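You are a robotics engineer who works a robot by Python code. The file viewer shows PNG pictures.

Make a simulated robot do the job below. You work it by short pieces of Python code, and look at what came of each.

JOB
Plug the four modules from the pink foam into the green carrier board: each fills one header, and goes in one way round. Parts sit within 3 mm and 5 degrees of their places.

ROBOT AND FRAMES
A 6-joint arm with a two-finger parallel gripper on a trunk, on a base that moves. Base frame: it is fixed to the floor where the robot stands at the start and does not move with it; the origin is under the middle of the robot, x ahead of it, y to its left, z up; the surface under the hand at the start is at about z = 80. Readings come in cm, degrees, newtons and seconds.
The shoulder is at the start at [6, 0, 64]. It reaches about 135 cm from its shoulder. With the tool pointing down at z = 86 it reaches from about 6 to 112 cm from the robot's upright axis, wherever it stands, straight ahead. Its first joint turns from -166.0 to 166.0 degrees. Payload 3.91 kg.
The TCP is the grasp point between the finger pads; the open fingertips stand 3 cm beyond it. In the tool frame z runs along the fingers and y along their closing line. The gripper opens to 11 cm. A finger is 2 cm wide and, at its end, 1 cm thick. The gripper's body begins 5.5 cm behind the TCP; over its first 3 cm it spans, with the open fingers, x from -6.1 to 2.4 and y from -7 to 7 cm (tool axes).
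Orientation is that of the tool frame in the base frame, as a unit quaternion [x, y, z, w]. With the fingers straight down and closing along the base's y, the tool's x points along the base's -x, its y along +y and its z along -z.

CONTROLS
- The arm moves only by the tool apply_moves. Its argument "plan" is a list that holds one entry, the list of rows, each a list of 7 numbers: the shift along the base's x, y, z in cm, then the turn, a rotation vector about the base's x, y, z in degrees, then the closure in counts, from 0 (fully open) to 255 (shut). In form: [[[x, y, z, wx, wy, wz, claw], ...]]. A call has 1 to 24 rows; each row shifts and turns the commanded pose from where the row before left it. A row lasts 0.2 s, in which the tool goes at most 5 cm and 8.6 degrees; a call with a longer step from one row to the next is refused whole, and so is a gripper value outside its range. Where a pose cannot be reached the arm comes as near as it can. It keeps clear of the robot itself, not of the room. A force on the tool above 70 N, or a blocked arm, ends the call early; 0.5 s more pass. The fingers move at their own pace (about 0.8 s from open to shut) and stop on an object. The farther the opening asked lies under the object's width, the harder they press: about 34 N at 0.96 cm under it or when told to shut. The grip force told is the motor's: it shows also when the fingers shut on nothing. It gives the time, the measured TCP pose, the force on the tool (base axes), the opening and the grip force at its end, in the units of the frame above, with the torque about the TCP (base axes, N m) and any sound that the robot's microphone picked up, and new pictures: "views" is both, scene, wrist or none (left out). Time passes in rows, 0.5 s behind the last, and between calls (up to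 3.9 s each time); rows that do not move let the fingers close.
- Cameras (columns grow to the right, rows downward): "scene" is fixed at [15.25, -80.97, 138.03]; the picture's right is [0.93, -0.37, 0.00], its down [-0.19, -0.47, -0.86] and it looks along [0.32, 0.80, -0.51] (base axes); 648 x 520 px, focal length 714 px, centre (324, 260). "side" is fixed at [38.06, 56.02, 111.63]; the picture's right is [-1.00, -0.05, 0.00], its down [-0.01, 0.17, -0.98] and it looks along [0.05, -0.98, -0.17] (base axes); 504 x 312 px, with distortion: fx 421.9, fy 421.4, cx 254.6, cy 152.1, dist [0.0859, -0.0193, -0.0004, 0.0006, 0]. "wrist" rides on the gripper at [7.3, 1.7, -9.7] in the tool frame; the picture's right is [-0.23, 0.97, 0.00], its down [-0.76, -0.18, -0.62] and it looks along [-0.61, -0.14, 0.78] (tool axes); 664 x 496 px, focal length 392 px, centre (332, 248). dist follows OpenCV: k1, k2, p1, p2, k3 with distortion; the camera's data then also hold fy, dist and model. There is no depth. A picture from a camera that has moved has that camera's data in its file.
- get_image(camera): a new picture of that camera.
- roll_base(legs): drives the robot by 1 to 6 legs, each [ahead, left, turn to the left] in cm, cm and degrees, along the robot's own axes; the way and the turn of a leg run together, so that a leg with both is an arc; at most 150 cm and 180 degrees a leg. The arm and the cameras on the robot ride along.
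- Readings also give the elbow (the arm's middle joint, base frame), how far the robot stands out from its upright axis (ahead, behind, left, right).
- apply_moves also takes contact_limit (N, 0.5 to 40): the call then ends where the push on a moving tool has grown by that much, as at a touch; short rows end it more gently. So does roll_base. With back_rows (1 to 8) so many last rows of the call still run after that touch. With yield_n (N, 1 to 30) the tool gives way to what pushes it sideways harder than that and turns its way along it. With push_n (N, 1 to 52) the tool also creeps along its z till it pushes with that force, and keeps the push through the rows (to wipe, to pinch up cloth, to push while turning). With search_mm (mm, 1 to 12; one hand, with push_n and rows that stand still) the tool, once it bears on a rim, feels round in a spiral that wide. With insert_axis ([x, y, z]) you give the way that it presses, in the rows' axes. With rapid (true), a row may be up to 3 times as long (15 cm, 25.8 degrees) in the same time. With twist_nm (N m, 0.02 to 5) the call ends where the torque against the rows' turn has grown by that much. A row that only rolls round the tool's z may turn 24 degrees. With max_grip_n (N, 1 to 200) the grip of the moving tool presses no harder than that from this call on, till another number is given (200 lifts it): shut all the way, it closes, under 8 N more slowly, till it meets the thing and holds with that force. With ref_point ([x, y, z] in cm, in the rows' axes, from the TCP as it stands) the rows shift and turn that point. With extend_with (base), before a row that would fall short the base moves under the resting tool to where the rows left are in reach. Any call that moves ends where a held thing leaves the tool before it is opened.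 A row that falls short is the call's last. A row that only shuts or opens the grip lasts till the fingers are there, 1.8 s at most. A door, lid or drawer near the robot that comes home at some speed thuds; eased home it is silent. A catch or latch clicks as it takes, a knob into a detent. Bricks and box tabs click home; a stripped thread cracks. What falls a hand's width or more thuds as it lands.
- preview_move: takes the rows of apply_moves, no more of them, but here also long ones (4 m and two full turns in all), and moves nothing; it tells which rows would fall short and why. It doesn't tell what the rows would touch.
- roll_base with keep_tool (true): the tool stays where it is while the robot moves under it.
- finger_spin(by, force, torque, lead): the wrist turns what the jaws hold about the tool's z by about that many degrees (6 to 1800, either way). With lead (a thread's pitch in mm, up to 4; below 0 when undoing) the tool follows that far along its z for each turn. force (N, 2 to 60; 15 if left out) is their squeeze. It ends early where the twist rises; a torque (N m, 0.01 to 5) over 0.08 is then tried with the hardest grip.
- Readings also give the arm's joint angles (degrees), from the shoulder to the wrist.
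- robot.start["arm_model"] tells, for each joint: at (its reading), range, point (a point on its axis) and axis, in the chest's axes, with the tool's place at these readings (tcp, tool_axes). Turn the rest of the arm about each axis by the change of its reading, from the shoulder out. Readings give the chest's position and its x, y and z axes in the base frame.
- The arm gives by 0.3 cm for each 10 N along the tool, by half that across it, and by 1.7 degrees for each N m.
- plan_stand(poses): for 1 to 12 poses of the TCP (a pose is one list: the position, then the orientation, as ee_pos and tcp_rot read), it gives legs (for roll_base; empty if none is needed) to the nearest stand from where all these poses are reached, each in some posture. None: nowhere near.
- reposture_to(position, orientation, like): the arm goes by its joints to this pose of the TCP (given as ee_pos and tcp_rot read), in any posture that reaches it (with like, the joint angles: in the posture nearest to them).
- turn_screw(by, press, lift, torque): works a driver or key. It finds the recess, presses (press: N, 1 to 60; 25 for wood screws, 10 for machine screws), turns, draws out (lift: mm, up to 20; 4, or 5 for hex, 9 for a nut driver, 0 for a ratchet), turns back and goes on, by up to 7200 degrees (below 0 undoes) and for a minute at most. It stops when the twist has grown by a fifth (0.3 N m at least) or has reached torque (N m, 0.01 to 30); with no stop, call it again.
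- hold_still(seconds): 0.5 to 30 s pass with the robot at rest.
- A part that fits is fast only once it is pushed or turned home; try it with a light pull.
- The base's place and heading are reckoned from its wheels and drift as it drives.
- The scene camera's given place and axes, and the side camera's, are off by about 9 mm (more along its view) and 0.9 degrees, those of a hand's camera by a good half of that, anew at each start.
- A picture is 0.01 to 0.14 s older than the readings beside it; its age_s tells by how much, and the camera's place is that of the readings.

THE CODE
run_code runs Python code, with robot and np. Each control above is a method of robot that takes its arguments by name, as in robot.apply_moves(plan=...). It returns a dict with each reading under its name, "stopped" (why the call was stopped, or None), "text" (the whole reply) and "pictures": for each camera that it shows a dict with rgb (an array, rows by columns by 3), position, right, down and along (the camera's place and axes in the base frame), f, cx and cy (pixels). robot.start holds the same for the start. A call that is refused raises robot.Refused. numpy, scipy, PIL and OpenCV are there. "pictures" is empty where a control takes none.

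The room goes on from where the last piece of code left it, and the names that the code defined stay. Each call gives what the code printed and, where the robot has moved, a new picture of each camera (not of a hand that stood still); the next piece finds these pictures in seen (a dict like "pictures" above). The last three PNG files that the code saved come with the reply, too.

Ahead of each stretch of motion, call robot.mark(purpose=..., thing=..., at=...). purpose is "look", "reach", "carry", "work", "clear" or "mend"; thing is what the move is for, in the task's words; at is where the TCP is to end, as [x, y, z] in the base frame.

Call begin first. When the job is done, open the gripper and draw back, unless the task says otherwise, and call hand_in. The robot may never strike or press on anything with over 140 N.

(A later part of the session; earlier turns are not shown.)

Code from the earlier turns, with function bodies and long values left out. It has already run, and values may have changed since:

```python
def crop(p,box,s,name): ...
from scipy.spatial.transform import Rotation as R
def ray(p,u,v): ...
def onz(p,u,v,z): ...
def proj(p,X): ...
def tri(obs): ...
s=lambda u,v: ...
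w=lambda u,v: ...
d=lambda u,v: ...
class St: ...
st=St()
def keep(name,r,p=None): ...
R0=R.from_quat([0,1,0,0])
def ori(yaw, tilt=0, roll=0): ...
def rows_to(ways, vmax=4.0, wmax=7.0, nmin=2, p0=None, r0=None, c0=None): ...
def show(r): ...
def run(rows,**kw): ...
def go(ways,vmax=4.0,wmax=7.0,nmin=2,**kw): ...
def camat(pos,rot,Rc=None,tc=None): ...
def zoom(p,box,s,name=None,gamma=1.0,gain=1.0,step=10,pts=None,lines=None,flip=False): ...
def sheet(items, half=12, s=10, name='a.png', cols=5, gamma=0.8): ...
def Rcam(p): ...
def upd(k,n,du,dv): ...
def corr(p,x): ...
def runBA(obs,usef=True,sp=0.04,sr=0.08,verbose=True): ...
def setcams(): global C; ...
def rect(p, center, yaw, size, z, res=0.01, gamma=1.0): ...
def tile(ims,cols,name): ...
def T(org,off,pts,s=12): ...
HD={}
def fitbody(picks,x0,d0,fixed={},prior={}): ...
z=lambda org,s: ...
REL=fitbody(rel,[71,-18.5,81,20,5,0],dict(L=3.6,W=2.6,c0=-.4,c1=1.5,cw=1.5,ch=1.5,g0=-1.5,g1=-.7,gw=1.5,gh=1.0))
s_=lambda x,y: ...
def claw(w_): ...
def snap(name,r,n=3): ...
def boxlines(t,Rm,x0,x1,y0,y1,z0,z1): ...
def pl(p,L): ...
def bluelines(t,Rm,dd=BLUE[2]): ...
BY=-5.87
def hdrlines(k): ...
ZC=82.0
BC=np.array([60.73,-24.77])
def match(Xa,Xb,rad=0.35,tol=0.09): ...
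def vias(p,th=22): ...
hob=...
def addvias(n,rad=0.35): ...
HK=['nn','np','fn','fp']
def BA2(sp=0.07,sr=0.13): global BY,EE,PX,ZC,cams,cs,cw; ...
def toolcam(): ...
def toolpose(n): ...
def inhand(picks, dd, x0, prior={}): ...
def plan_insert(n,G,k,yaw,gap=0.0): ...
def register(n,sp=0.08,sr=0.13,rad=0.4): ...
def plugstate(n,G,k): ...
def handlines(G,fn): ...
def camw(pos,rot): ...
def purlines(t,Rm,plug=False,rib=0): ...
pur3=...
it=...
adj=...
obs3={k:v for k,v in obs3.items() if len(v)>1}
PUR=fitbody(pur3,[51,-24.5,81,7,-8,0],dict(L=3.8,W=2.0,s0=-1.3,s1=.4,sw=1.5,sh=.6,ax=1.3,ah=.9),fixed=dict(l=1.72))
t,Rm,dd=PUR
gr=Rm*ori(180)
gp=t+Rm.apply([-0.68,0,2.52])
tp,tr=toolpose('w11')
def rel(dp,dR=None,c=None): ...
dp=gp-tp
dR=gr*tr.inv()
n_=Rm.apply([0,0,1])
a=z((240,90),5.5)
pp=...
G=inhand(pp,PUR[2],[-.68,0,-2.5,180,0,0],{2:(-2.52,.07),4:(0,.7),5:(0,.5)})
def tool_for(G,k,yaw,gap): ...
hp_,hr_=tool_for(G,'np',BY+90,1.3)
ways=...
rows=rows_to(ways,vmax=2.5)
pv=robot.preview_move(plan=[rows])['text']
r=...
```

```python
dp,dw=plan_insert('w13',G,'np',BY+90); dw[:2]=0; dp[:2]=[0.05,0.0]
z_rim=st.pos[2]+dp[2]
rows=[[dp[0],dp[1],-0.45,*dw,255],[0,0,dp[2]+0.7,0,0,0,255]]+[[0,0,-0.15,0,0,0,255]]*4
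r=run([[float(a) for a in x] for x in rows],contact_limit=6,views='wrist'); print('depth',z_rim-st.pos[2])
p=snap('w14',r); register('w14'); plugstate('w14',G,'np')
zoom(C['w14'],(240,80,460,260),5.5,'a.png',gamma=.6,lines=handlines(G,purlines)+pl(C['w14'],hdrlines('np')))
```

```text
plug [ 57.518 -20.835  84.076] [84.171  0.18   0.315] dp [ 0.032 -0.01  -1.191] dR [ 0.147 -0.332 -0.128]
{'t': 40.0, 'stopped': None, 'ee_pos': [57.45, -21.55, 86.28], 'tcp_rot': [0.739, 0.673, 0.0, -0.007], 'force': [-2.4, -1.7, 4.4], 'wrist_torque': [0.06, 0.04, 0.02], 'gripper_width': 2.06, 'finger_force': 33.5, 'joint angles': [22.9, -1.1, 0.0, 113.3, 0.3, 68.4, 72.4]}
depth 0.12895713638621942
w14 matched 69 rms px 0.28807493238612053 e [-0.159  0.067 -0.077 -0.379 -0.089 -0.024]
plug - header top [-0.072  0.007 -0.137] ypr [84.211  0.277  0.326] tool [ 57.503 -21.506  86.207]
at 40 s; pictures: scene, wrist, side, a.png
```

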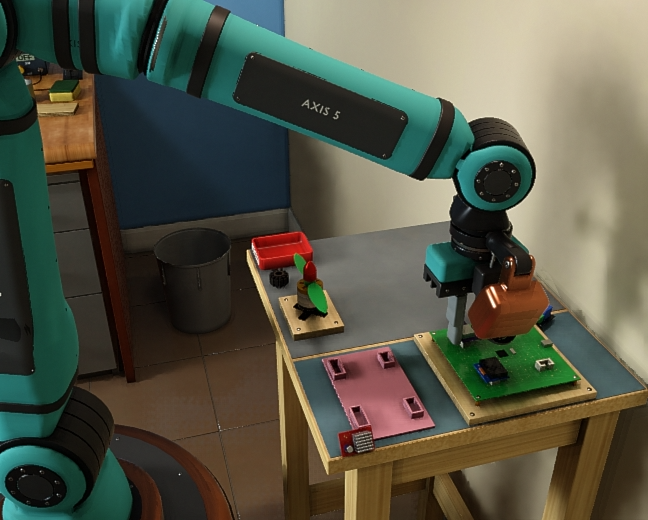

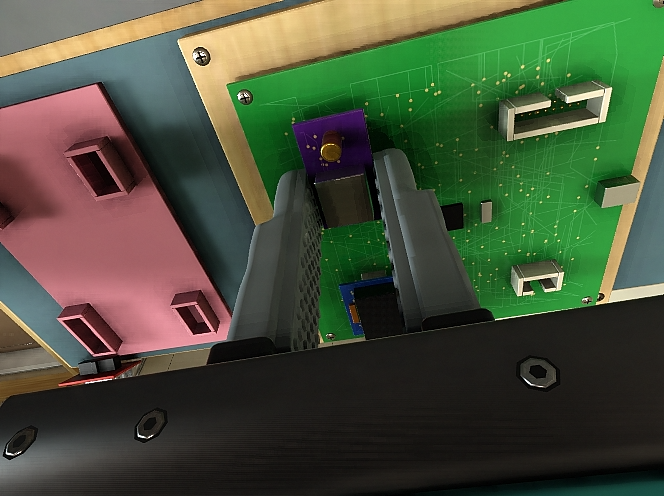

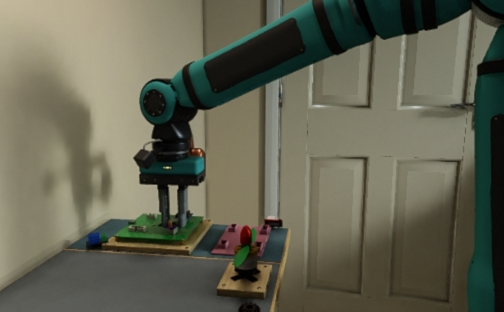

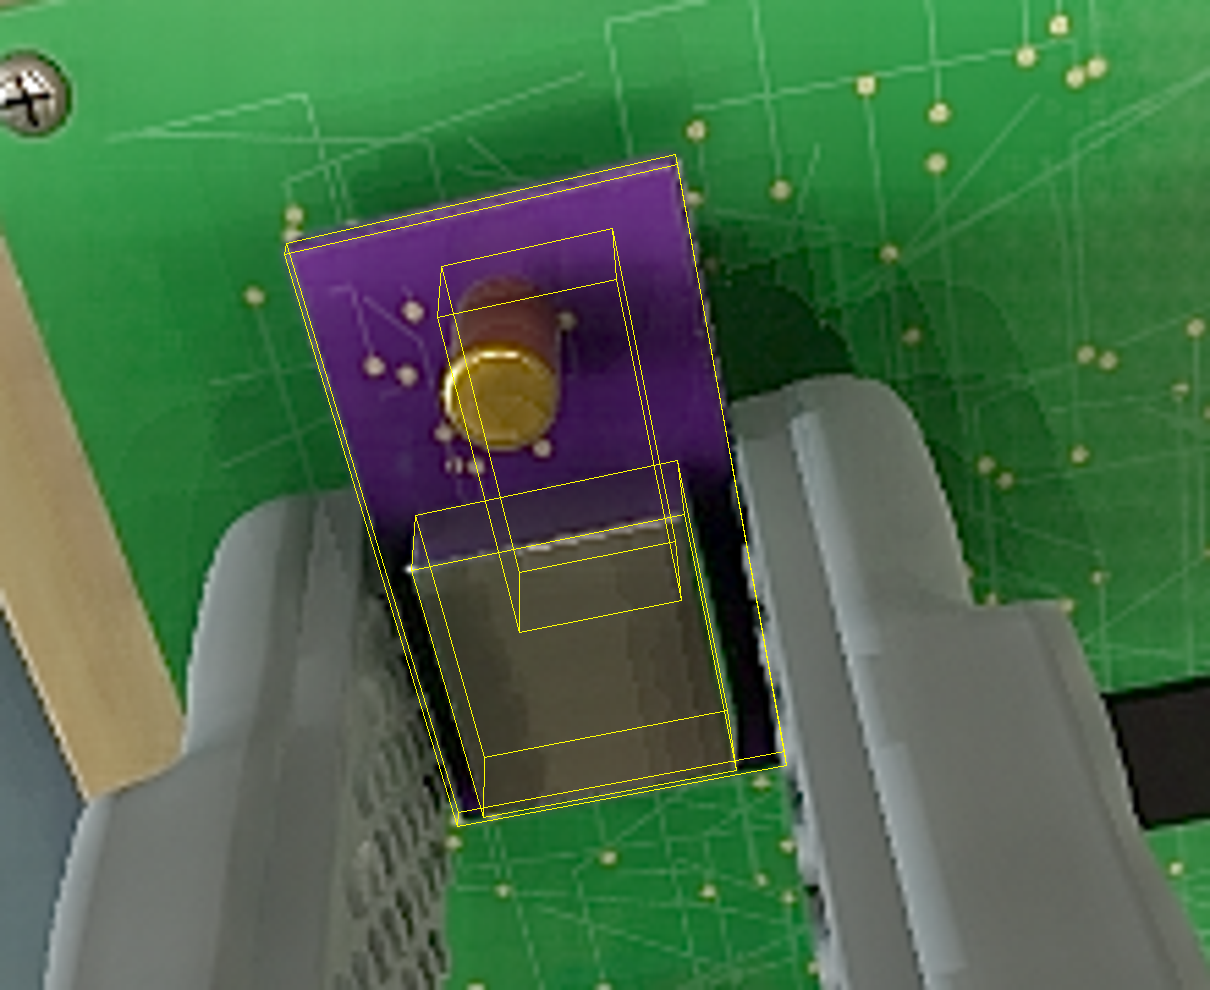

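```python
robot.mark(purpose='work',thing='the purple radio module, pressed into its header',at=[57.5,-21.55,85.6])
r=run([[0,0,0,0,0,0,255]]*7,push_n=20,views='wrist')
p=snap('w15',r); register('w15'); plugstate('w15',G,'np')
zoom(C['w15'],(240,80,460,260),5.5,'a.png',gamma=.6,lines=handlines(G,purlines)+pl(C['w15'],hdrlines('np')))
```

```text
{'t': 41.7, 'stopped': None, 'ee_pos': [57.6, -21.54, 85.59], 'tcp_rot': [0.739, 0.673, 0.0, -0.007], 'force': [-3.5, -4.0, 17.5], 'wrist_torque': [0.02, 0.1, 0.01], 'gripper_width': 2.06, 'finger_force': 33.3, 'joint angles': [22.8, -0.9, 0.0, 113.8, 0.3, 67.7, 72.4]}
  >> heard: snap
w15 matched 73 rms px 0.2880621384572886 e [-0.076 -0.093  0.043 -0.425 -0.071 -0.001]
plug - header top [-0.06  -0.002 -0.786] ypr [84.221  0.283  0.328] tool [ 57.515 -21.515  85.559]
at 42 s; pictures: scene, wrist, side, a.png
```

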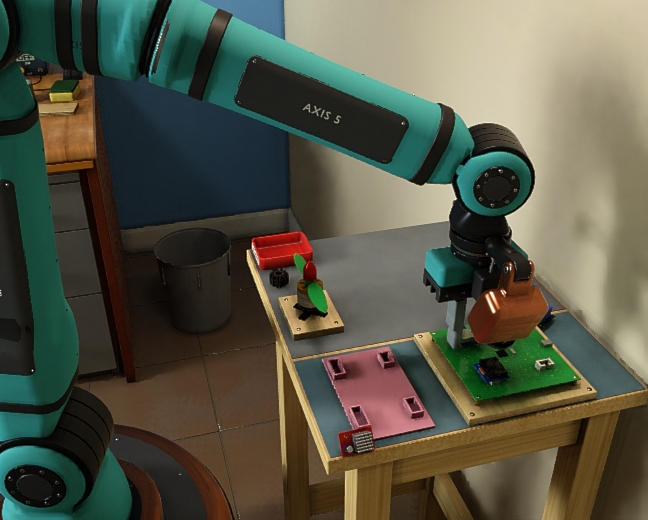

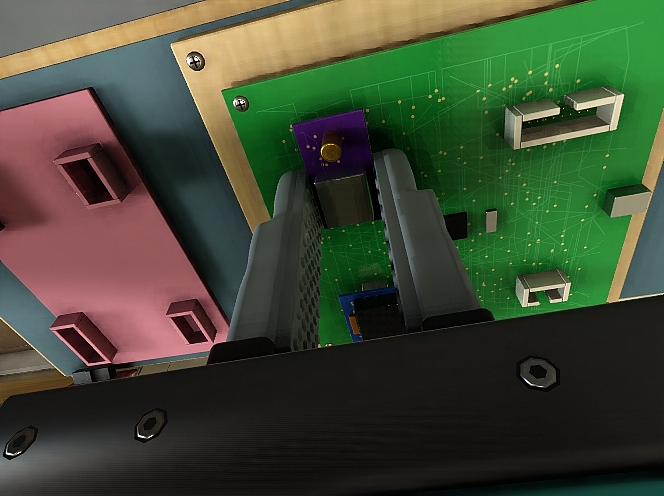

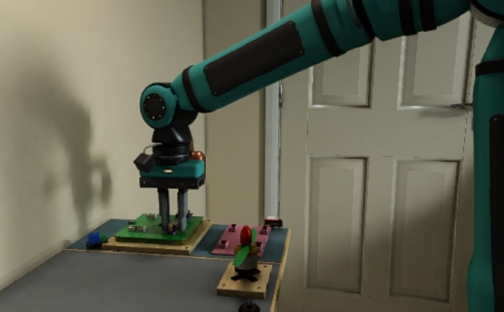

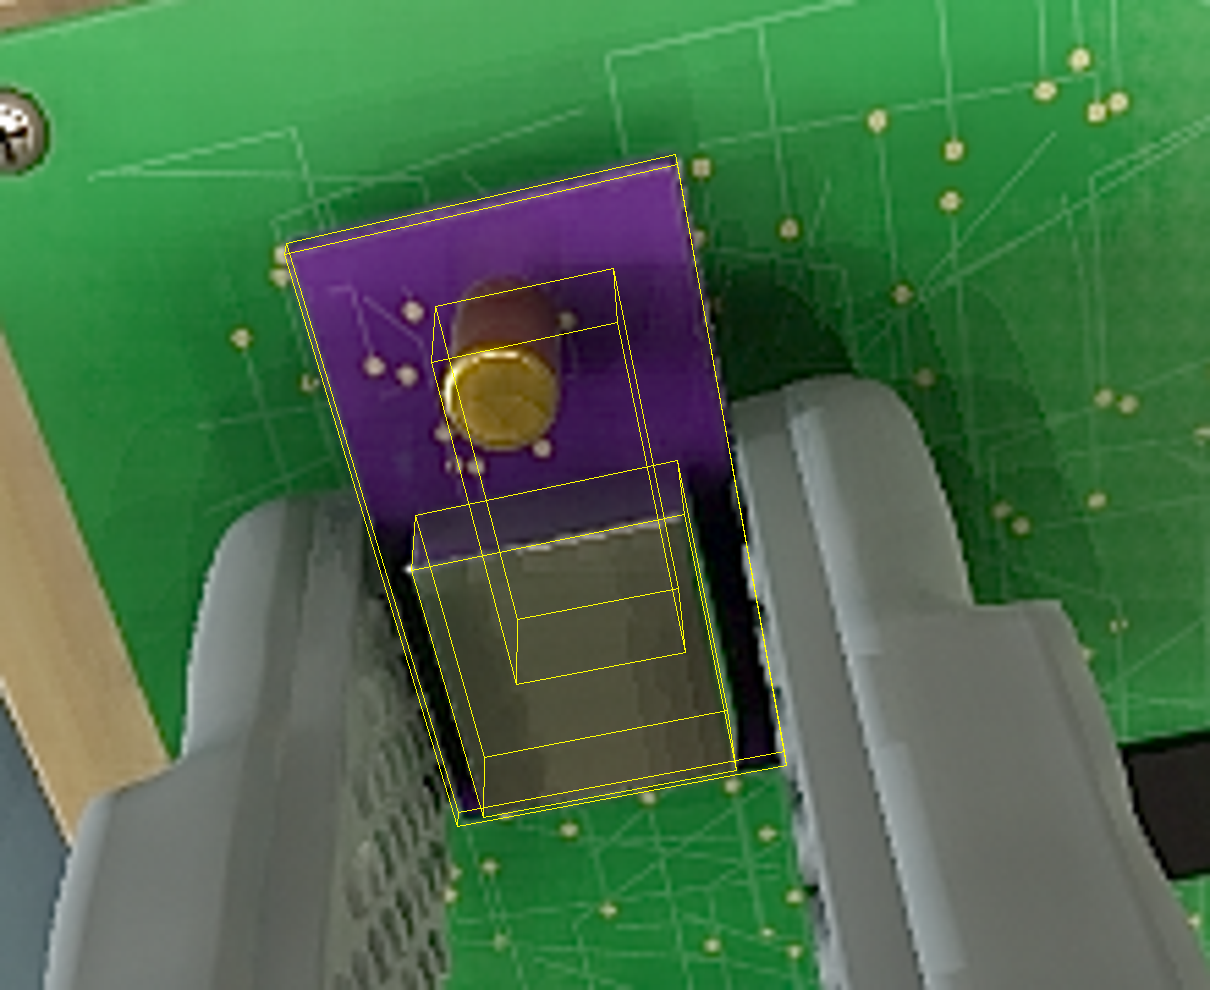

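```python
tile([zoom(C['w0'],(0,50,120,100),10),zoom(C['w1'],(90,95,210,145),10),zoom(C['w2'],(60,75,180,125),10)],1,'a.png')
zoom(seen['side'],(130,120,220,215),10,'b.png',gamma=.6)
REL=fitbody(rel_ if 'rel_' in globals() else [],[71,-18.5,81,20,5,0],{}) if False else REL
print(REL)
```

```text
(array([ 71.102, -18.756,  80.775]), Rotation.from_matrix(array([[ 0.917, -0.392,  0.073],
                            [ 0.393,  0.919, -0.01 ],
                            [-0.063,  0.038,  0.997]])), {'L': np.float64(3.7115219959663044), 'W': np.float64(2.6701939471134333), 'c0': np.float64(-0.4933733455671621), 'c1': np.float64(1.377915187707236), 'cw': np.float64(1.5000608171210732), 'ch': np.float64(1.4790717301016678), 'g0': np.float64(-1.5867858827593533), 'g1': np.float64(-0.801821343241469), 'gw': np.float64(1.5654603182493647), 'gh': np.float64(0.9897312122269616)})
at 42 s; pictures: a.png, b.png
```

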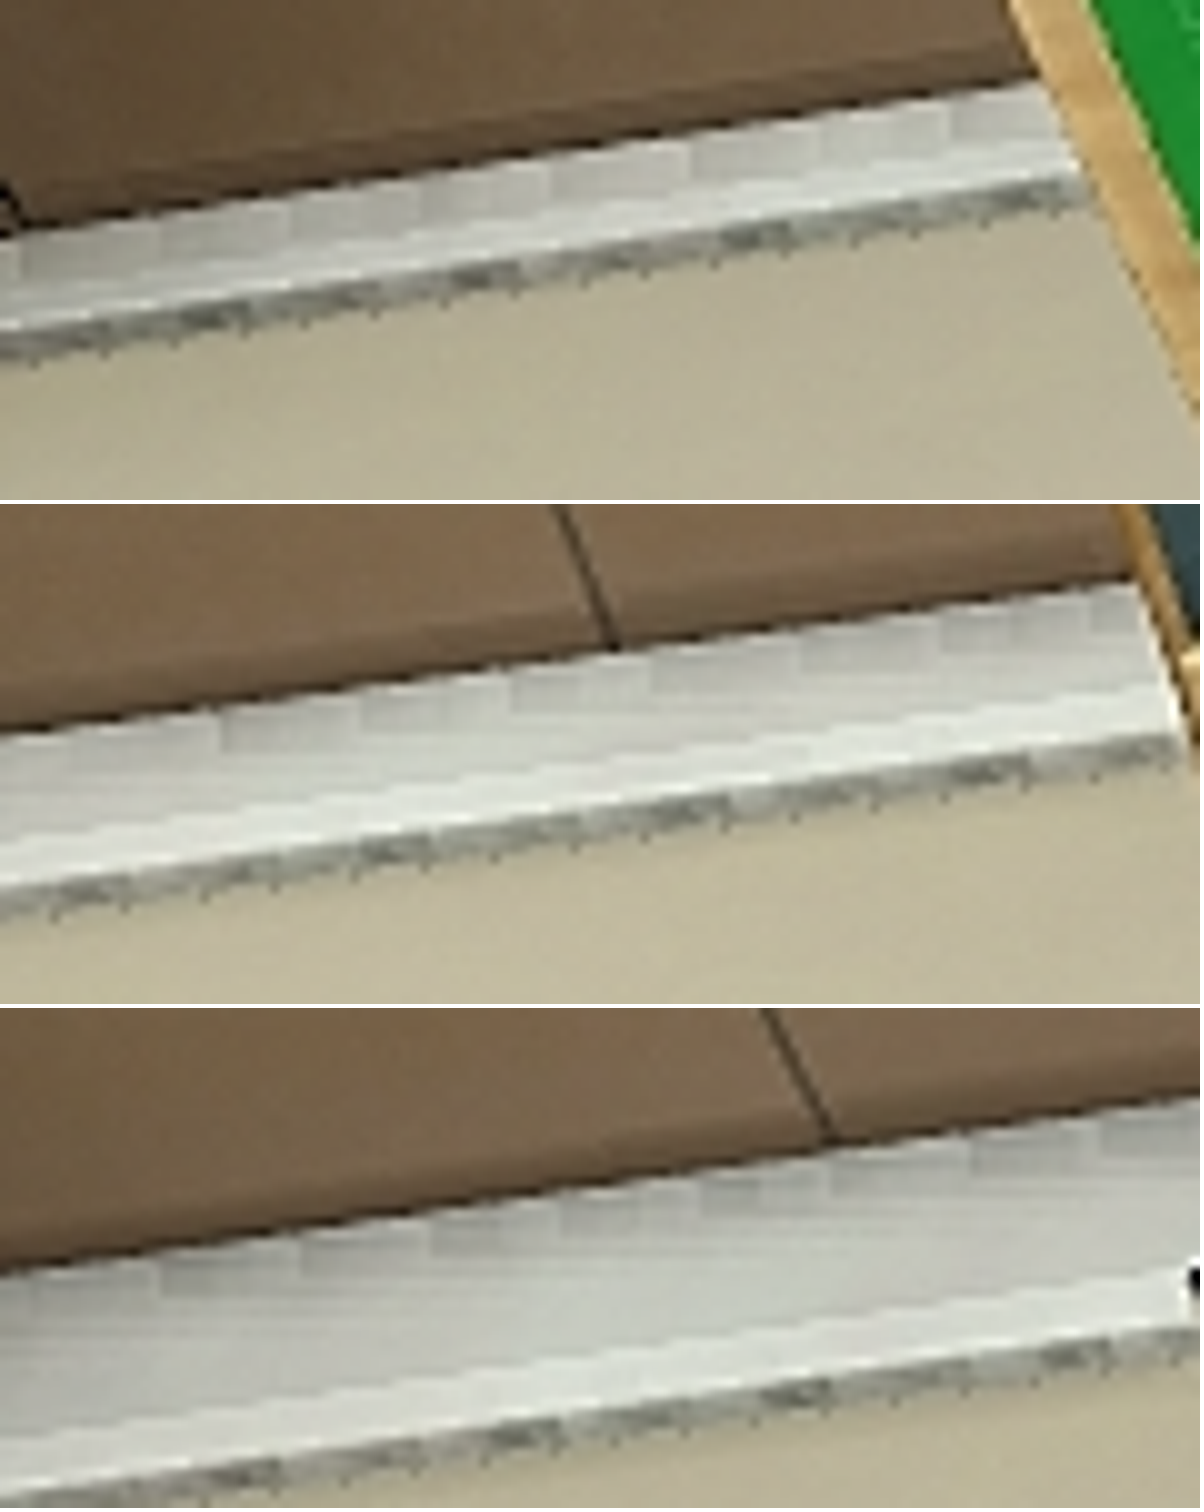

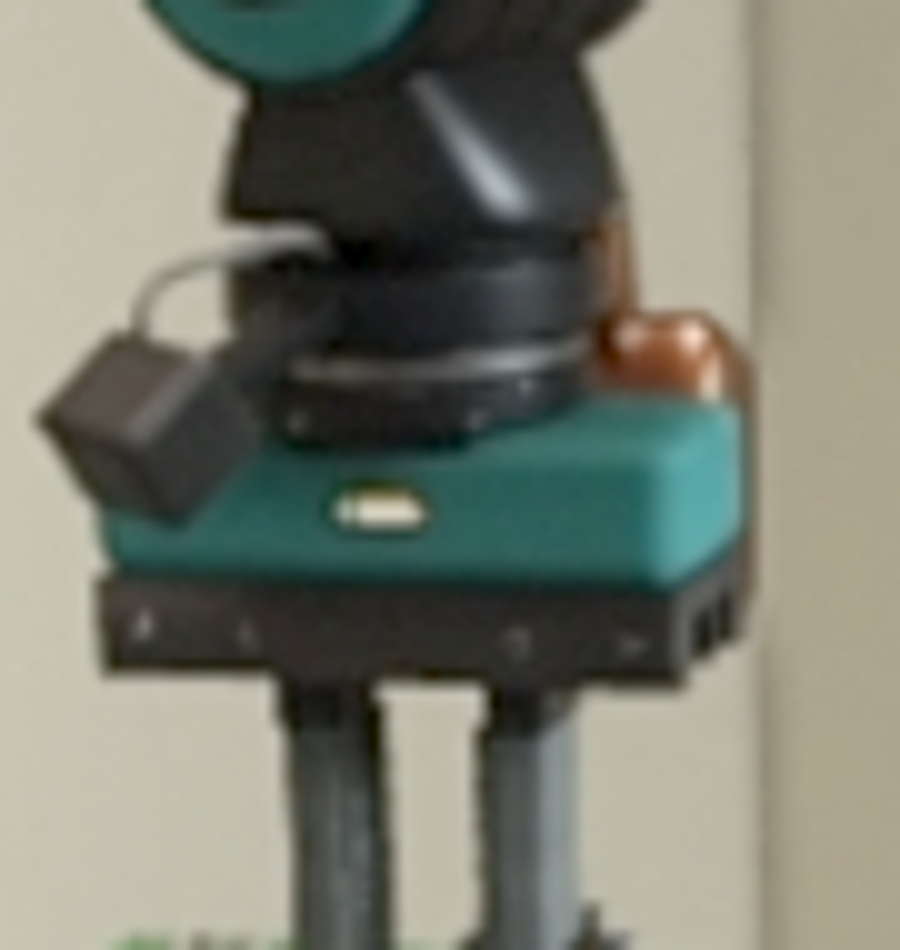

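```python
L1=[('w0',(2,82.8)),('w0',(105,67.4)),('w1',(92,95+38.2)),('w1',(205,95+23.0)),('w2',(80,75+46.2)),('w2',(178,75+31.6))]
L0=[('w0',(4,73.4)),('w0',(102,58.0)),('w1',(92,95+23)),('w1',(200,95+8.4)),('w2',(62,75+26.6)),('w2',(178,75+9.0))]
nW=np.array([np.cos(np.radians(BY)),np.sin(np.radians(BY)),0])
print('floor line',[(onz(C[n],*uv,0)@nW).round(2) for n,uv in L0])
for zz in (8,10,12): print('top',zz,[(onz(C[n],*uv,zz)@nW).round(2) for n,uv in L1])
print('table edge',[(onz(C[n],*uv,79.85)@nW).round(2) for n,uv in [('w0',(160,176)),('w0',(295,156.5)),('w0',(548,125)),('w1',(284,339))]])
print('relay',(REL[0]+REL[1].apply([.44,0,.9]))@nW,'fn',np.r_[HD['fn'][:2],0]@nW,'fp',np.r_[HD['fp'][:2],0]@nW)
sd=seen['side']; tp,tr=toolpose('w15')
def side_on_toolx(u,v,xt):
    o,d_=ray(sd,130+u/10,120+v/10); o=tr.inv().apply(o-tp); d_=tr.inv().apply(d_); return o+d_*(xt-o[0])/d_[0]
for nm,u,v,xt in [('bodyL',100,670,2.4),('bodyR',682,685,2.4),('housR',758,480,-8),('housR',758,480,-11),('camL',38,420,9.5),('camR',262,420,8.5),('wristL',140,0,0),('wristR',645,0,0)]: print(nm,side_on_toolx(u,v,xt))
```

```text
floor line [np.float64(77.42), np.float64(77.29), np.float64(77.29), np.float64(77.39), np.float64(77.4), np.float64(77.35)]
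top 8 [np.float64(78.39), np.float64(78.4), np.float64(78.72), np.float64(78.75), np.float64(79.23), np.float64(79.16)]
top 10 [np.float64(78.04), np.float64(78.05), np.float64(78.07), np.float64(78.1), np.float64(78.17), np.float64(78.1)]
top 12 [np.float64(77.69), np.float64(77.7), np.float64(77.43), np.float64(77.46), np.float64(77.1), np.float64(77.04)]
table edge [np.float64(78.58), np.float64(78.26), np.float64(78.31), np.float64(78.38)]
relay 73.11457524625747 fn 66.59330289656138 fp 66.40647556775637
bodyL [ 2.4    5.446 -6.038]
bodyR [ 2.4   -5.683 -6.002]
housR [-8.    -4.442 -7.642]
housR [-11.     -3.637  -6.998]
camL [  9.5     3.134 -12.213]
camR [  8.5    -0.343 -12.071]
wristL [  0.      4.948 -18.338]
wristR [  0.     -4.747 -18.379]
at 42 s; pictures: none, as the robot has not moved
```

```python
WALL=78.2
def handpts(w_):
    Pn={}
    Pn['body']=[(x,y,z_) for x in (-2.4,2.4) for y in (-5.6,-2.8,0,2.8,5.6) for z_ in (-5.5,-10.8)]
    Pn['housing']=[(x,y,z_) for x,z_ in [(-11.0,-9.4),(-8.4,-3.8),(-4.5,-6.3),(-7,-11),(-9.7,-6.6)] for y in (-4.3,-2,0,2,4.3)]+[(-9,y,-14.7) for y in (-1.5,1.5)]
    Pn['cam']=[(x,y,z_) for x,z_ in [(10.4,-11.8),(8.8,-10.1),(6.7,-11.3),(8.5,-14.5),(7.3,-9.7)] for y in (-.4,1.5,3.3)]
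    an=np.linspace(0,2*np.pi,12,endpoint=False)
    Pn['wrist']=[(7*np.cos(a)*np.cos(b),7*np.sin(a)*np.cos(b),-20.5+7*np.sin(b)) for a in an for b in (-1,-.5,0,.5,1)]
    Pn['finger']=[(x,s_*(w_/2+y),z_) for x in (-1,1) for s_ in (-1,1) for y,z_ in [(0,3),(1,3),(1,0.5),(1.6,0),(1.6,-5.5)]]
    return {k:np.array(v,float) for k,v in Pn.items()}
OB=[(np.r_[BC,0],7.0,7.0,82.07,'carrier'),(np.r_[BC,0],8.4,8.4,80.87,'wood')]
for k in HK: OB.append((np.r_[HD[k][:2],0],HD[k][4]/2,HD[k][5]/2,82.9,'hdr '+k))
OB+=[(np.r_[HD['nn'][:2],0],1.5,1.75,83.7,'blue'),(np.r_[HD['np'][:2],0],1.1,2.0,84.0,'purple'),(np.array([43,-6.5,0]),3,6,89.5,'prop'),(np.array([44.5,-23,0]),4.5,7.5,80.3,'foam'),(np.array([58,-9.5,0]),20.5,23.5,79.9,'table')]
RB=R.from_euler('z',-BY,degrees=True)
def clear(pos,rot,w_):
    out={}; best=(99,)
    for k,v in handpts(w_).items():
        X=pos+rot.apply(v); out[k]=WALL-(X@nW).max()
        for c_,hx,hy,top,nm in OB:
            Y=RB.apply(X-c_); d_=np.linalg.norm(np.clip(np.c_[np.abs(Y[:,0])-hx,np.abs(Y[:,1])-hy,Y[:,2]-top],0,None),axis=1).min()
            if d_<best[0]: best=(round(float(d_),2),k,nm)
    k=min(out,key=out.get); return (round(float(out[k]),2),k),best
def checkrows(rows,p0=None,r0=None):
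    p_=(st.pos if p0 is None else p0).copy(); r_=st.rot if r0 is None else r0; A=[];B=[]
    for i,x in enumerate(rows):
        p_=p_+x[:3]; r_=R.from_rotvec(np.radians(x[3:6]))*r_; a_,b_=clear(p_,r_,11*(1-x[6]/255) if x[6]<255 else 2); A.append(a_+(i,));B.append(b_+(i,))
    print(len(rows),'rows; wall',min(A),'things',sorted(B)[:3])
t,Rm,dd=REL
for tau in (30,35,40,45):
    g=Rm*ori(0,tau); gp=t+Rm.apply([.3,0,.85])-g.apply([0,0,2.2]); print('cam low',tau,gp,clear(gp,g,3),clear(gp+[0,0,3],g,3))
for tau in (-20,-25,-30):
    g=Rm*ori(180,tau); gp=t+Rm.apply([.3,0,.85])-g.apply([0,0,2.2]); print('cam high',tau,gp,clear(gp,g,3))
lk=np.array([68.6,-17.0,86.0]); lr=ori(-80,55); c=camw(lk,lr); print(c['position'],proj(c,[71.1,-18.7,80.2]),clear(lk,lr,3.3))
ways=[(st.pos+[0,0,3.0],st.rot,claw(3.3)),([62.5,-19.5,88.5],ori(-90,25),claw(3.3)),(lk,lr,claw(3.3))]
rows=rows_to(ways,vmax=3); checkrows(rows[3:],st.pos+np.sum(np.array(rows)[:3,:3],0)); print(robot.preview_move(plan=[rows])['text'])
```

```text
cam low 30 [ 70.569 -19.099  83.573] ((-1.29, 'housing'), (0.39, 'finger', 'wood')) ((-1.29, 'housing'), (2.63, 'finger', 'carrier'))
cam low 35 [ 70.413 -19.161  83.48 ] ((-0.59, 'housing'), (0.41, 'finger', 'table')) ((-0.59, 'housing'), (2.63, 'finger', 'wood'))
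cam low 40 [ 70.265 -19.22   83.373] ((0.14, 'housing'), (0.37, 'finger', 'table')) ((0.14, 'housing'), (2.62, 'finger', 'wood'))
cam low 45 [ 70.126 -19.274  83.253] ((0.9, 'housing'), (0.35, 'finger', 'table')) ((0.9, 'housing'), (2.62, 'finger', 'wood'))
cam high -20 [ 70.9   -18.963  83.712] ((-1.96, 'cam'), (0.23, 'finger', 'wood'))
cam high -25 [ 70.732 -19.032  83.65 ] ((-0.7, 'cam'), (0.31, 'finger', 'wood'))
cam high -30 [ 70.569 -19.099  83.573] ((0.59, 'cam'), (0.39, 'finger', 'wood'))
[67.71  -5.676 85.599] [[385.411  48.685]] ((3.6, 'housing'), (1.39, 'finger', 'carrier'))
9 rows; wall (3.47, 'housing', 8) things [(1.17, 'finger', 'carrier', 8), (1.28, 'finger', 'carrier', 7), (1.38, 'finger', 'purple', 1)]
every row is in reach
at 42 s; pictures: scene, wrist, side
```

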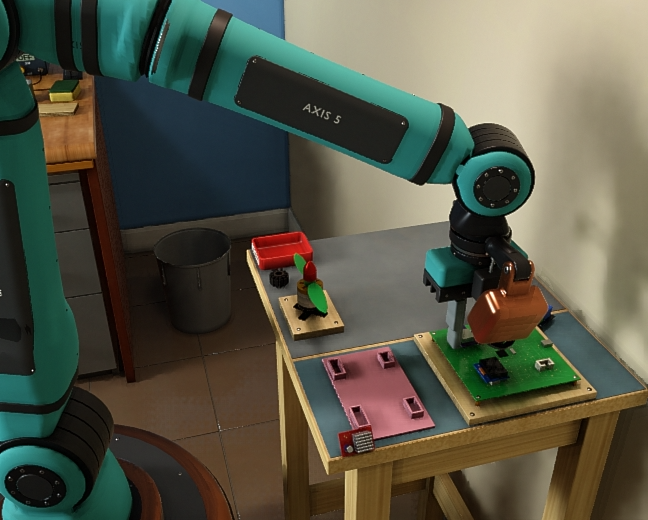

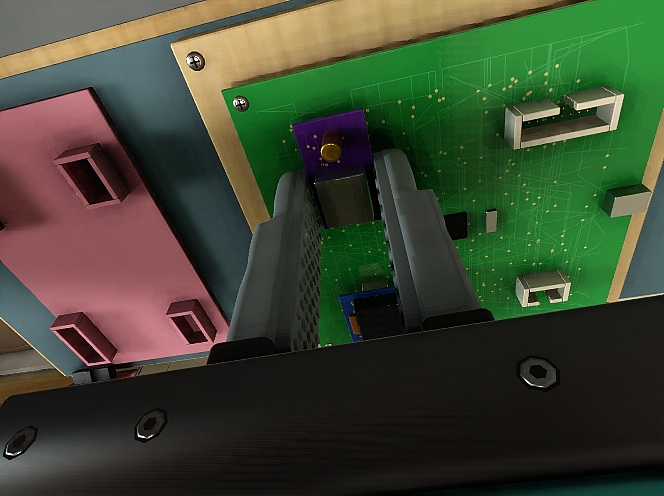

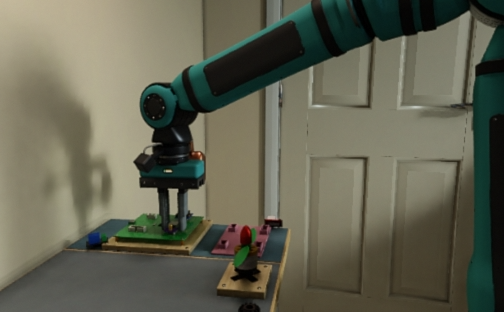

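```python
robot.mark(purpose='clear',thing='the purple radio module',at=[57.5,-21.55,88.2])
r=run([[-0.04,-0.05,0.45,0,0,0,255],[0,0,0.45,0,0,0,255],[0,0,0,0,0,0,255],[0,0,0,0,0,0,claw(3.3)],[0,0,0.9,0,0,0,claw(3.3)],[0,0,1.7,0,0,0,claw(3.3)]])
lk=np.array([68.6,-17.0,86.1]); lr=ori(-80,54)
ways=[([62.5,-19.5,88.5],ori(-90,25),claw(3.3)),(lk,lr,claw(3.3))]
rows=rows_to(ways,vmax=3); checkrows(rows)
robot.mark(purpose='look',thing="the relay module's plug and key rib",at=lk.tolist())
r=run(rows,views='wrist'); p=snap('w16',r,6)
zoom(p,(310,10,470,150),7,'a.png',gamma=.45)
```

```text
{'t': 43.6, 'stopped': None, 'ee_pos': [57.57, -21.46, 88.45], 'tcp_rot': [0.739, 0.673, -0.002, -0.009], 'force': [0.6, -0.2, 0.1], 'wrist_torque': [-0.02, 0.01, 0.02], 'gripper_width': 3.28, 'finger_force': 0.2, 'joint angles': [22.8, -1.7, 0.0, 111.4, 0.3, 71.1, 72.5]}
11 rows; wall (3.56, 'housing', 10) things [(1.32, 'finger', 'purple', 3), (1.34, 'finger', 'purple', 2), (1.39, 'finger', 'purple', 1)]
{'t': 46.3, 'stopped': None, 'ee_pos': [68.55, -17.14, 85.95], 'tcp_rot': [0.574, 0.682, -0.289, 0.349], 'force': [-0.5, -0.2, 0.2], 'wrist_torque': [0.0, 0.01, 0.01], 'gripper_width': 3.28, 'finger_force': 0.1, 'joint angles': [0.8, 5.2, 0.0, 115.9, -61.9, 64.0, 111.4]}
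at 46 s; pictures: scene, wrist, side, a.png
```

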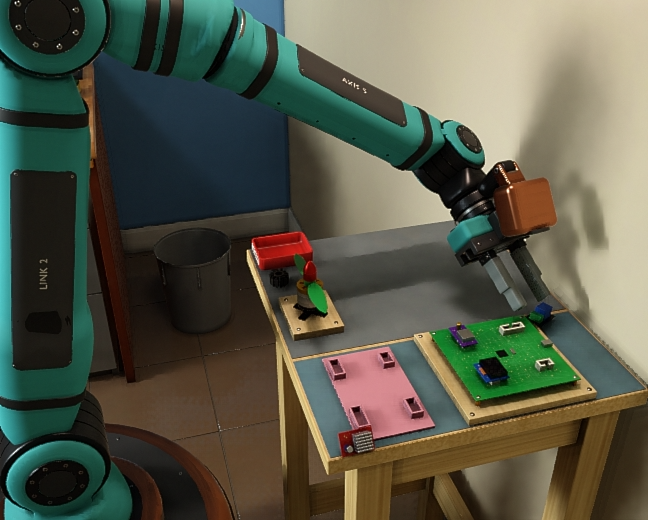

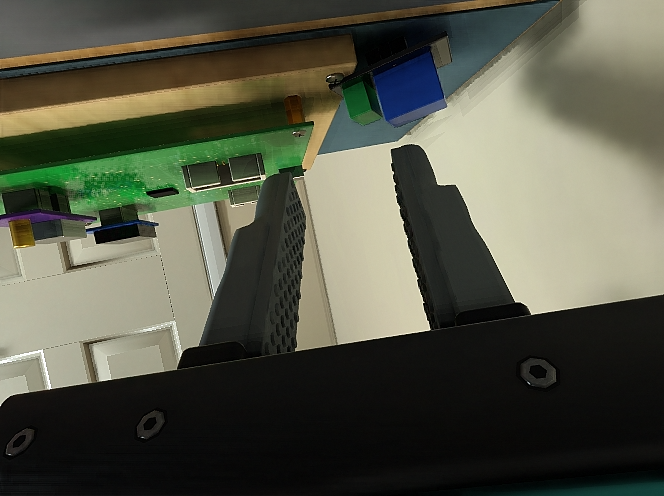

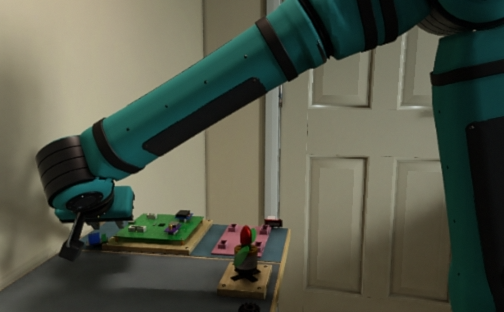

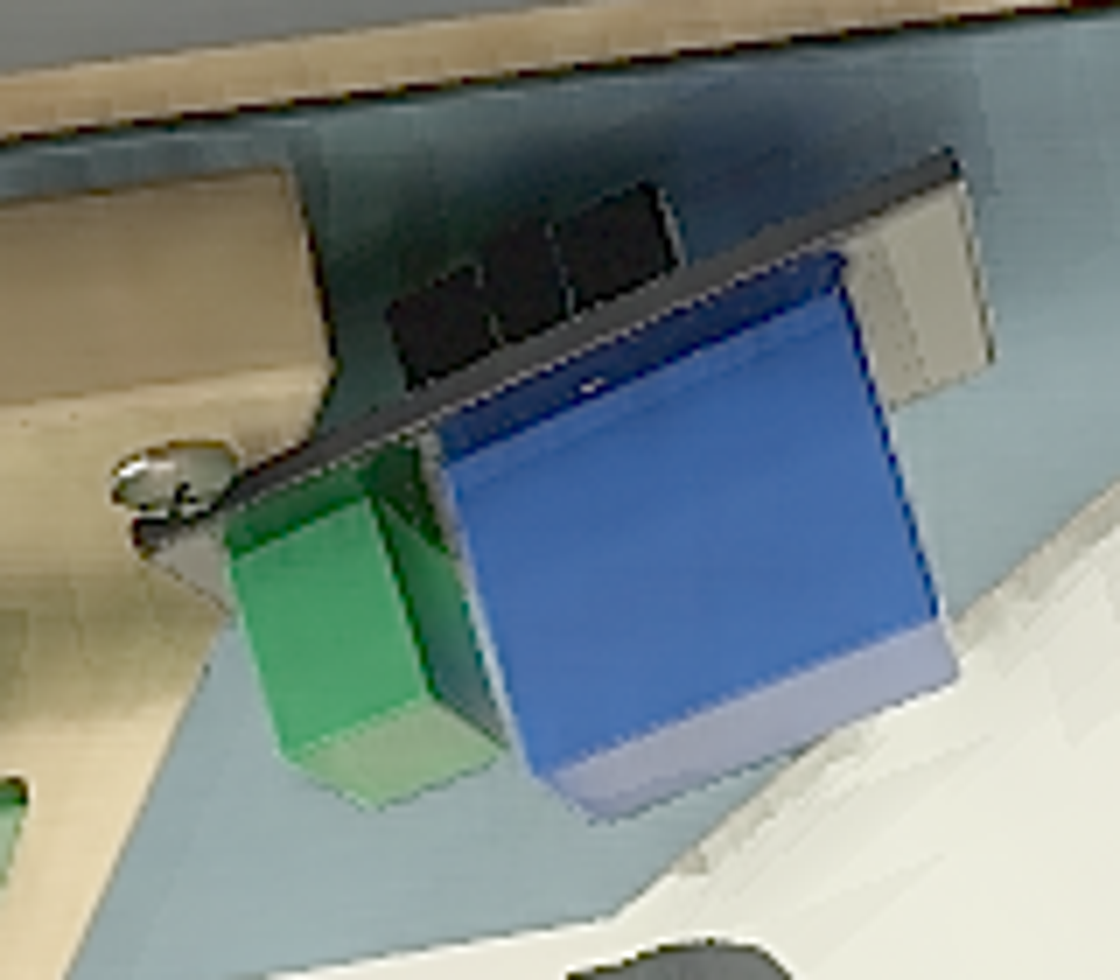

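```python
p=C['w16']; a=z((310,10),7)
it=[('ws_fp',p,*a(175,482)),('cs_fp',p,298.5,133)]
for k,c_ in [('fp',(-1,1,0)),('fp',(1,1,0)),('fp',(-1,1,1)),('fp',(1,1,1)),('fp',(-1,-1,1)),('fp',(1,-1,1)),('fn',(-1,1,1)),('fn',(-1,1,0)),('nn',(-1,1,0)),('nn',(1,1,0))]:
    x=HD[k]; X=x[:3]+R.from_euler('z',BY,degrees=True).apply(np.array(c_)*[x[4]/2,x[5]/2,x[6]]); it.append((k+str(c_),p,*proj(p,X)[0]))
r16=[('(L/2,W/2,-.16)',(955,146)),('(L/2,W/2,0)',(966,180)),('(L/2,-W/2,0)',(998,362)),('(-L/2,W/2,0)',(140,560)),('(c0,cw/2,ch)',(533,776)),('(c1,cw/2,ch)',(942,616)),('(c1,-cw/2,ch)',(962,682)),('(c0,-cw/2,ch)',(600,826)),('(c1,cw/2,0)',(846,286)),('(g0,gw/2,gh)',(283,760)),('(g1,gw/2,gh)',(430,696)),('(g1,-gw/2,gh)',(508,750)),('(g0,-gw/2,gh)',(370,812)),('(g1,gw/2,0)',(368,498)),('(px-l/2,.29,-h)',(383,303)),('(px+l/2,.29,-h)',(655,178))]
it+=[(e,p,*a(*uv)) for e,uv in r16]
sheet(it,10,9,'a.png',7,gamma=.45)
zoom(p,(165,140,285,215),10,'b.png',gamma=.6,lines=pl(p,hdrlines('fp')+hdrlines('fn')))
```

```text
at 46 s; pictures: a.png, b.png
```

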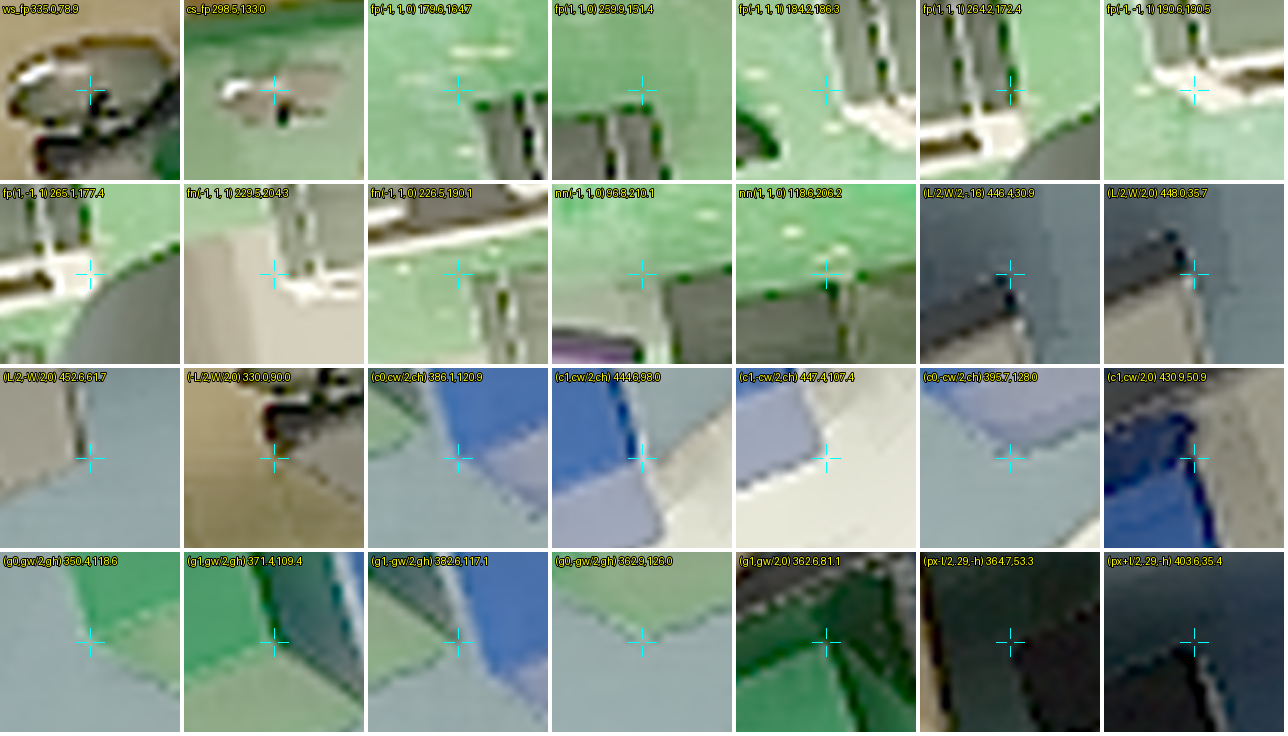

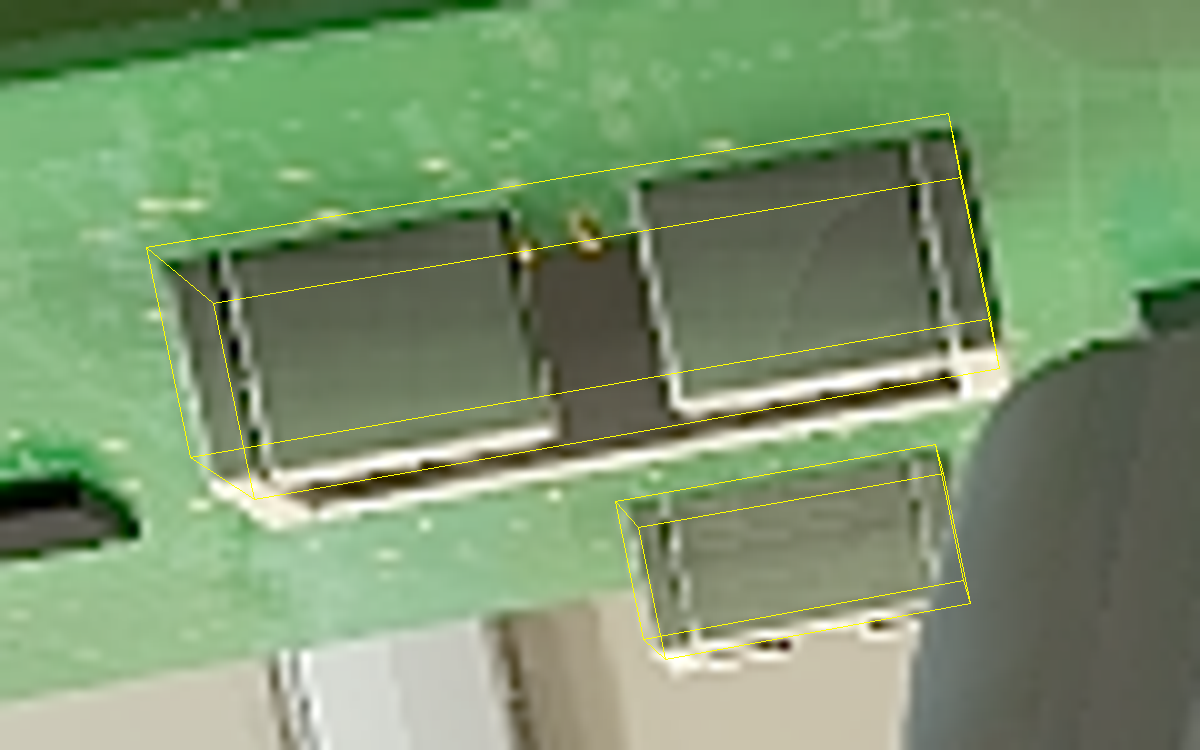

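```python
b=z((165,140),10)
hob+=[('fp','w16',c_,b(*uv)) for c_,uv in [((-1,1,0),(160,263)),((1,1,0),(958,126)),((-1,1,1),(207,482)),((1,1,1),(1004,346)),((-1,-1,1),(270,530)),((1,-1,1),(1010,396))]]
hob+=[('fn','w16',(-1,1,0),b(628,500)),('fn','w16',(-1,1,1),b(655,652)),('nn','w16',(-1,1,0),(99.0,210.8)),('nn','w16',(1,1,0),(120.2,206.9))]
obs3['ws_fp']['w16']=(335.2,78.6); obs3['cs_fp']['w16']=(299.2,133.2)
a=z((240,85),14); b=z((412,266),14); e_=z((515,290),16); a16=z((310,10),7)
relp=[('w0','(-L/2,-W/2,0)',a(140,343)),('w0','(L/2,W/2,0)',a(720,512)),('w0','(c0,-cw/2,ch)',a(298,518)),('w0','(c0,cw/2,ch)',a(443,410)),('w0','(c1,cw/2,ch)',a(603,592)),('w0','(c1,-cw/2,ch)',a(460,705)),('w0','(g0,-gw/2,gh)',a(196,382)),('w0','(g0,gw/2,gh)',a(352,272)),('w0','(g1,gw/2,gh)',a(424,345)),('w0','(g1,-gw/2,gh)',a(272,462)),('w0','(c1,cw/2,0)',a(622,510)),('w0','(g0,gw/2,0)',a(363,213)),
('w1','(-L/2,-W/2,0)',b(120,280)),('w1','(L/2,W/2,0)',b(775,428)),('w1','(c0,-cw/2,ch)',b(355,552)),('w1','(c0,cw/2,ch)',b(588,456)),('w1','(c1,cw/2,ch)',b(720,604)),('w1','(c1,-cw/2,ch)',b(495,705)),('w1','(g0,-gw/2,gh)',b(250,398)),('w1','(g0,gw/2,gh)',b(494,292)),('w1','(g1,gw/2,gh)',b(552,362)),('w1','(g1,-gw/2,gh)',b(315,468)),('w1','(g0,gw/2,0)',b(460,170)),('w1','(g0,-gw/2,0)',b(222,278)),
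('s0','(c1,-cw/2,ch)',e_(603,262)),('s0','(c1,cw/2,ch)',e_(445,187)),('s0','(c0,cw/2,ch)',e_(322,268)),('s0','(L/2,-W/2,0)',e_(655,425))]+[('w16',e,a16(*uv)) for e,uv in r16]
for n,e,uv in relp: obs3.setdefault('y'+e,{})[n]=uv
obs3={k:v for k,v in obs3.items() if len(v)>1}
addvias('w13'); BA2()
REL=fitbody(relp,[71,-18.5,81,20,5,0],dict(L=3.6,W=2.6,c0=-.4,c1=1.5,cw=1.5,ch=1.5,g0=-1.5,g1=-.7,gw=1.5,gh=1.0,px=0,l=1.3,h=.94))
def rellines(t,Rm):
    dd=REL[2]; return boxlines(t,Rm,-dd['L']/2,dd['L']/2,-dd['W']/2,dd['W']/2,-.16,0)+boxlines(t,Rm,dd['c0'],dd['c1'],-dd['cw']/2,dd['cw']/2,0,dd['ch'])+boxlines(t,Rm,dd['g0'],dd['g1'],-dd['gw']/2,dd['gw']/2,0,dd['gh'])+boxlines(t,Rm,-dd['l']/2,dd['l']/2,-.29,.29,-.94,-.16)
t,Rm,dd=REL
def relgrasp(tau,w0=0.0,gap=0.06):
    g=Rm*ori(-90,tau); return t+Rm.apply([(dd['c0']+dd['c1'])/2,w0,dd['gh']+gap])-g.apply([1,0,3]),g
for tau in (40,45,50,55):
    gp,g=relgrasp(tau); print(tau,gp,clear(gp,g,2.7),{k:round(WALL-((gp+g.apply(v))@nW).max(),2) for k,v in handpts(2.7).items()})
# wall again, from its contact line with the table in this picture
print([(onz(C['w16'],*uv,79.88)@nW).round(2) for uv in [a16(615,915),a16(960,615),(560,3)]])
```

```text
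w13 matched 70 of 110 [0.003 0.018]
cw [-0.485  0.065  0.863 -0.199  0.019  0.411] fg [0.978 5.588 3.031] 
rms {'w0': 0.67, 'w1': 0.56, 'w11': 0.46, 'w13': 0.23, 'w16': 0.71, 'w2': 0.66, 'w3': 0.4, 'w6': 0.41, 'w7': 0.26, 's0': 0.71}
w0 [ 0.066  0.005 -0.03  -0.051  0.107 -0.02 ]
w1 [ 0.007 -0.024 -0.094  0.07   0.04   0.067]
w11 [ 0.016 -0.039 -0.06  -0.034  0.002 -0.002]
w13 [ 0.038  0.048  0.057  0.008 -0.007  0.024]
w16 [-0.037 -0.054 -0.007 -0.127 -0.057 -0.027]
w2 [ 0.009  0.007  0.035  0.036 -0.034  0.035]
w3 [-0.112  0.056  0.053  0.002  0.033 -0.101]
w6 [-0.037 -0.043 -0.     0.085 -0.013  0.057]
w7 [-0.043 -0.06  -0.02   0.01  -0.057 -0.022]
nn [ 57.026 -28.003  82.096  -5.946   1.092   2.626   0.84 ]
np [ 57.568 -20.819  82.096  -5.946   1.092   2.239   0.84 ]
fn [ 63.947 -28.929  82.096  -5.946   1.834   1.092   0.84 ]
fp [ 64.53  -21.351  82.096  -5.946   3.017   1.092   0.84 ]
pos [ 71.129 -18.75   80.942] ypr [23.279  5.18   2.853] {'L': np.float64(3.772), 'W': np.float64(2.602), 'c0': np.float64(-0.541), 'c1': np.float64(1.332), 'cw': np.float64(1.521), 'ch': np.float64(1.472), 'g0': np.float64(-1.643), 'g1': np.float64(-0.879), 'gw': np.float64(1.578), 'gh': np.float64(0.957), 'px': np.float64(0.01), 'l': np.float64(1.331), 'h': np.float64(0.957)}
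resid [('w16', '(L/2,-W/2,0)', [0.2, 0.8])]
40 [ 71.443 -17.566  84.901] ((-1.2, 'housing'), (1.13, 'finger', 'carrier')) {'body': np.float64(0.68), 'housing': np.float64(-1.2), 'cam': np.float64(7.89), 'wrist': np.float64(3.28), 'finger': np.float64(2.14)}
45 [ 71.333 -17.333  84.801] ((-0.75, 'housing'), (1.13, 'finger', 'carrier')) {'body': np.float64(1.07), 'housing': np.float64(-0.75), 'cam': np.float64(8.23), 'wrist': np.float64(4.17), 'finger': np.float64(2.19)}
50 [ 71.225 -17.11   84.68 ] ((-0.27, 'housing'), (1.13, 'finger', 'carrier')) {'body': np.float64(1.46), 'housing': np.float64(-0.27), 'cam': np.float64(8.52), 'wrist': np.float64(4.98), 'finger': np.float64(2.24)}
55 [ 71.12  -16.899  84.538] ((0.22, 'housing'), (1.13, 'finger', 'carrier')) {'body': np.float64(1.83), 'housing': np.float64(0.22), 'cam': np.float64(8.76), 'wrist': np.float64(5.76), 'finger': np.float64(2.29)}
[np.float64(77.97), np.float64(77.98), np.float64(78.15)]
at 46 s; pictures: none, as the robot has not moved
```

```python
keep('s16',r,seen['scene']); keep('d16',r,seen['side']); setcams()
def houslines(tp,tr,hw):
    pr=[(-11.0,-9.4),(-8.4,-3.8),(-4.5,-6.3),(-7,-11)]; L_=[]
    for i in range(4):
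        for y in (-hw,hw): L_.append((tp+tr.apply([pr[i][0],y,pr[i][1]]),tp+tr.apply([pr[(i+1)%4][0],y,pr[(i+1)%4][1]])))
        L_.append((tp+tr.apply([pr[i][0],-hw,pr[i][1]]),tp+tr.apply([pr[i][0],hw,pr[i][1]])))
    return L_+boxlines(tp,tr,-2.4,2.4,-5.5,5.5,-7.5,-5.5)
tile([zoom(C['s16'],(435,145,575,325),4.6,lines=pl(C['s16'],houslines(*toolpose('w16'),3.6)),gamma=.7),zoom(C['s1'],(400,120,570,300),4,lines=pl(C['s1'],houslines(*toolpose('w1'),3.6)),gamma=.7)],2,'a.png')
```

```text
at 46 s; pictures: a.png
```

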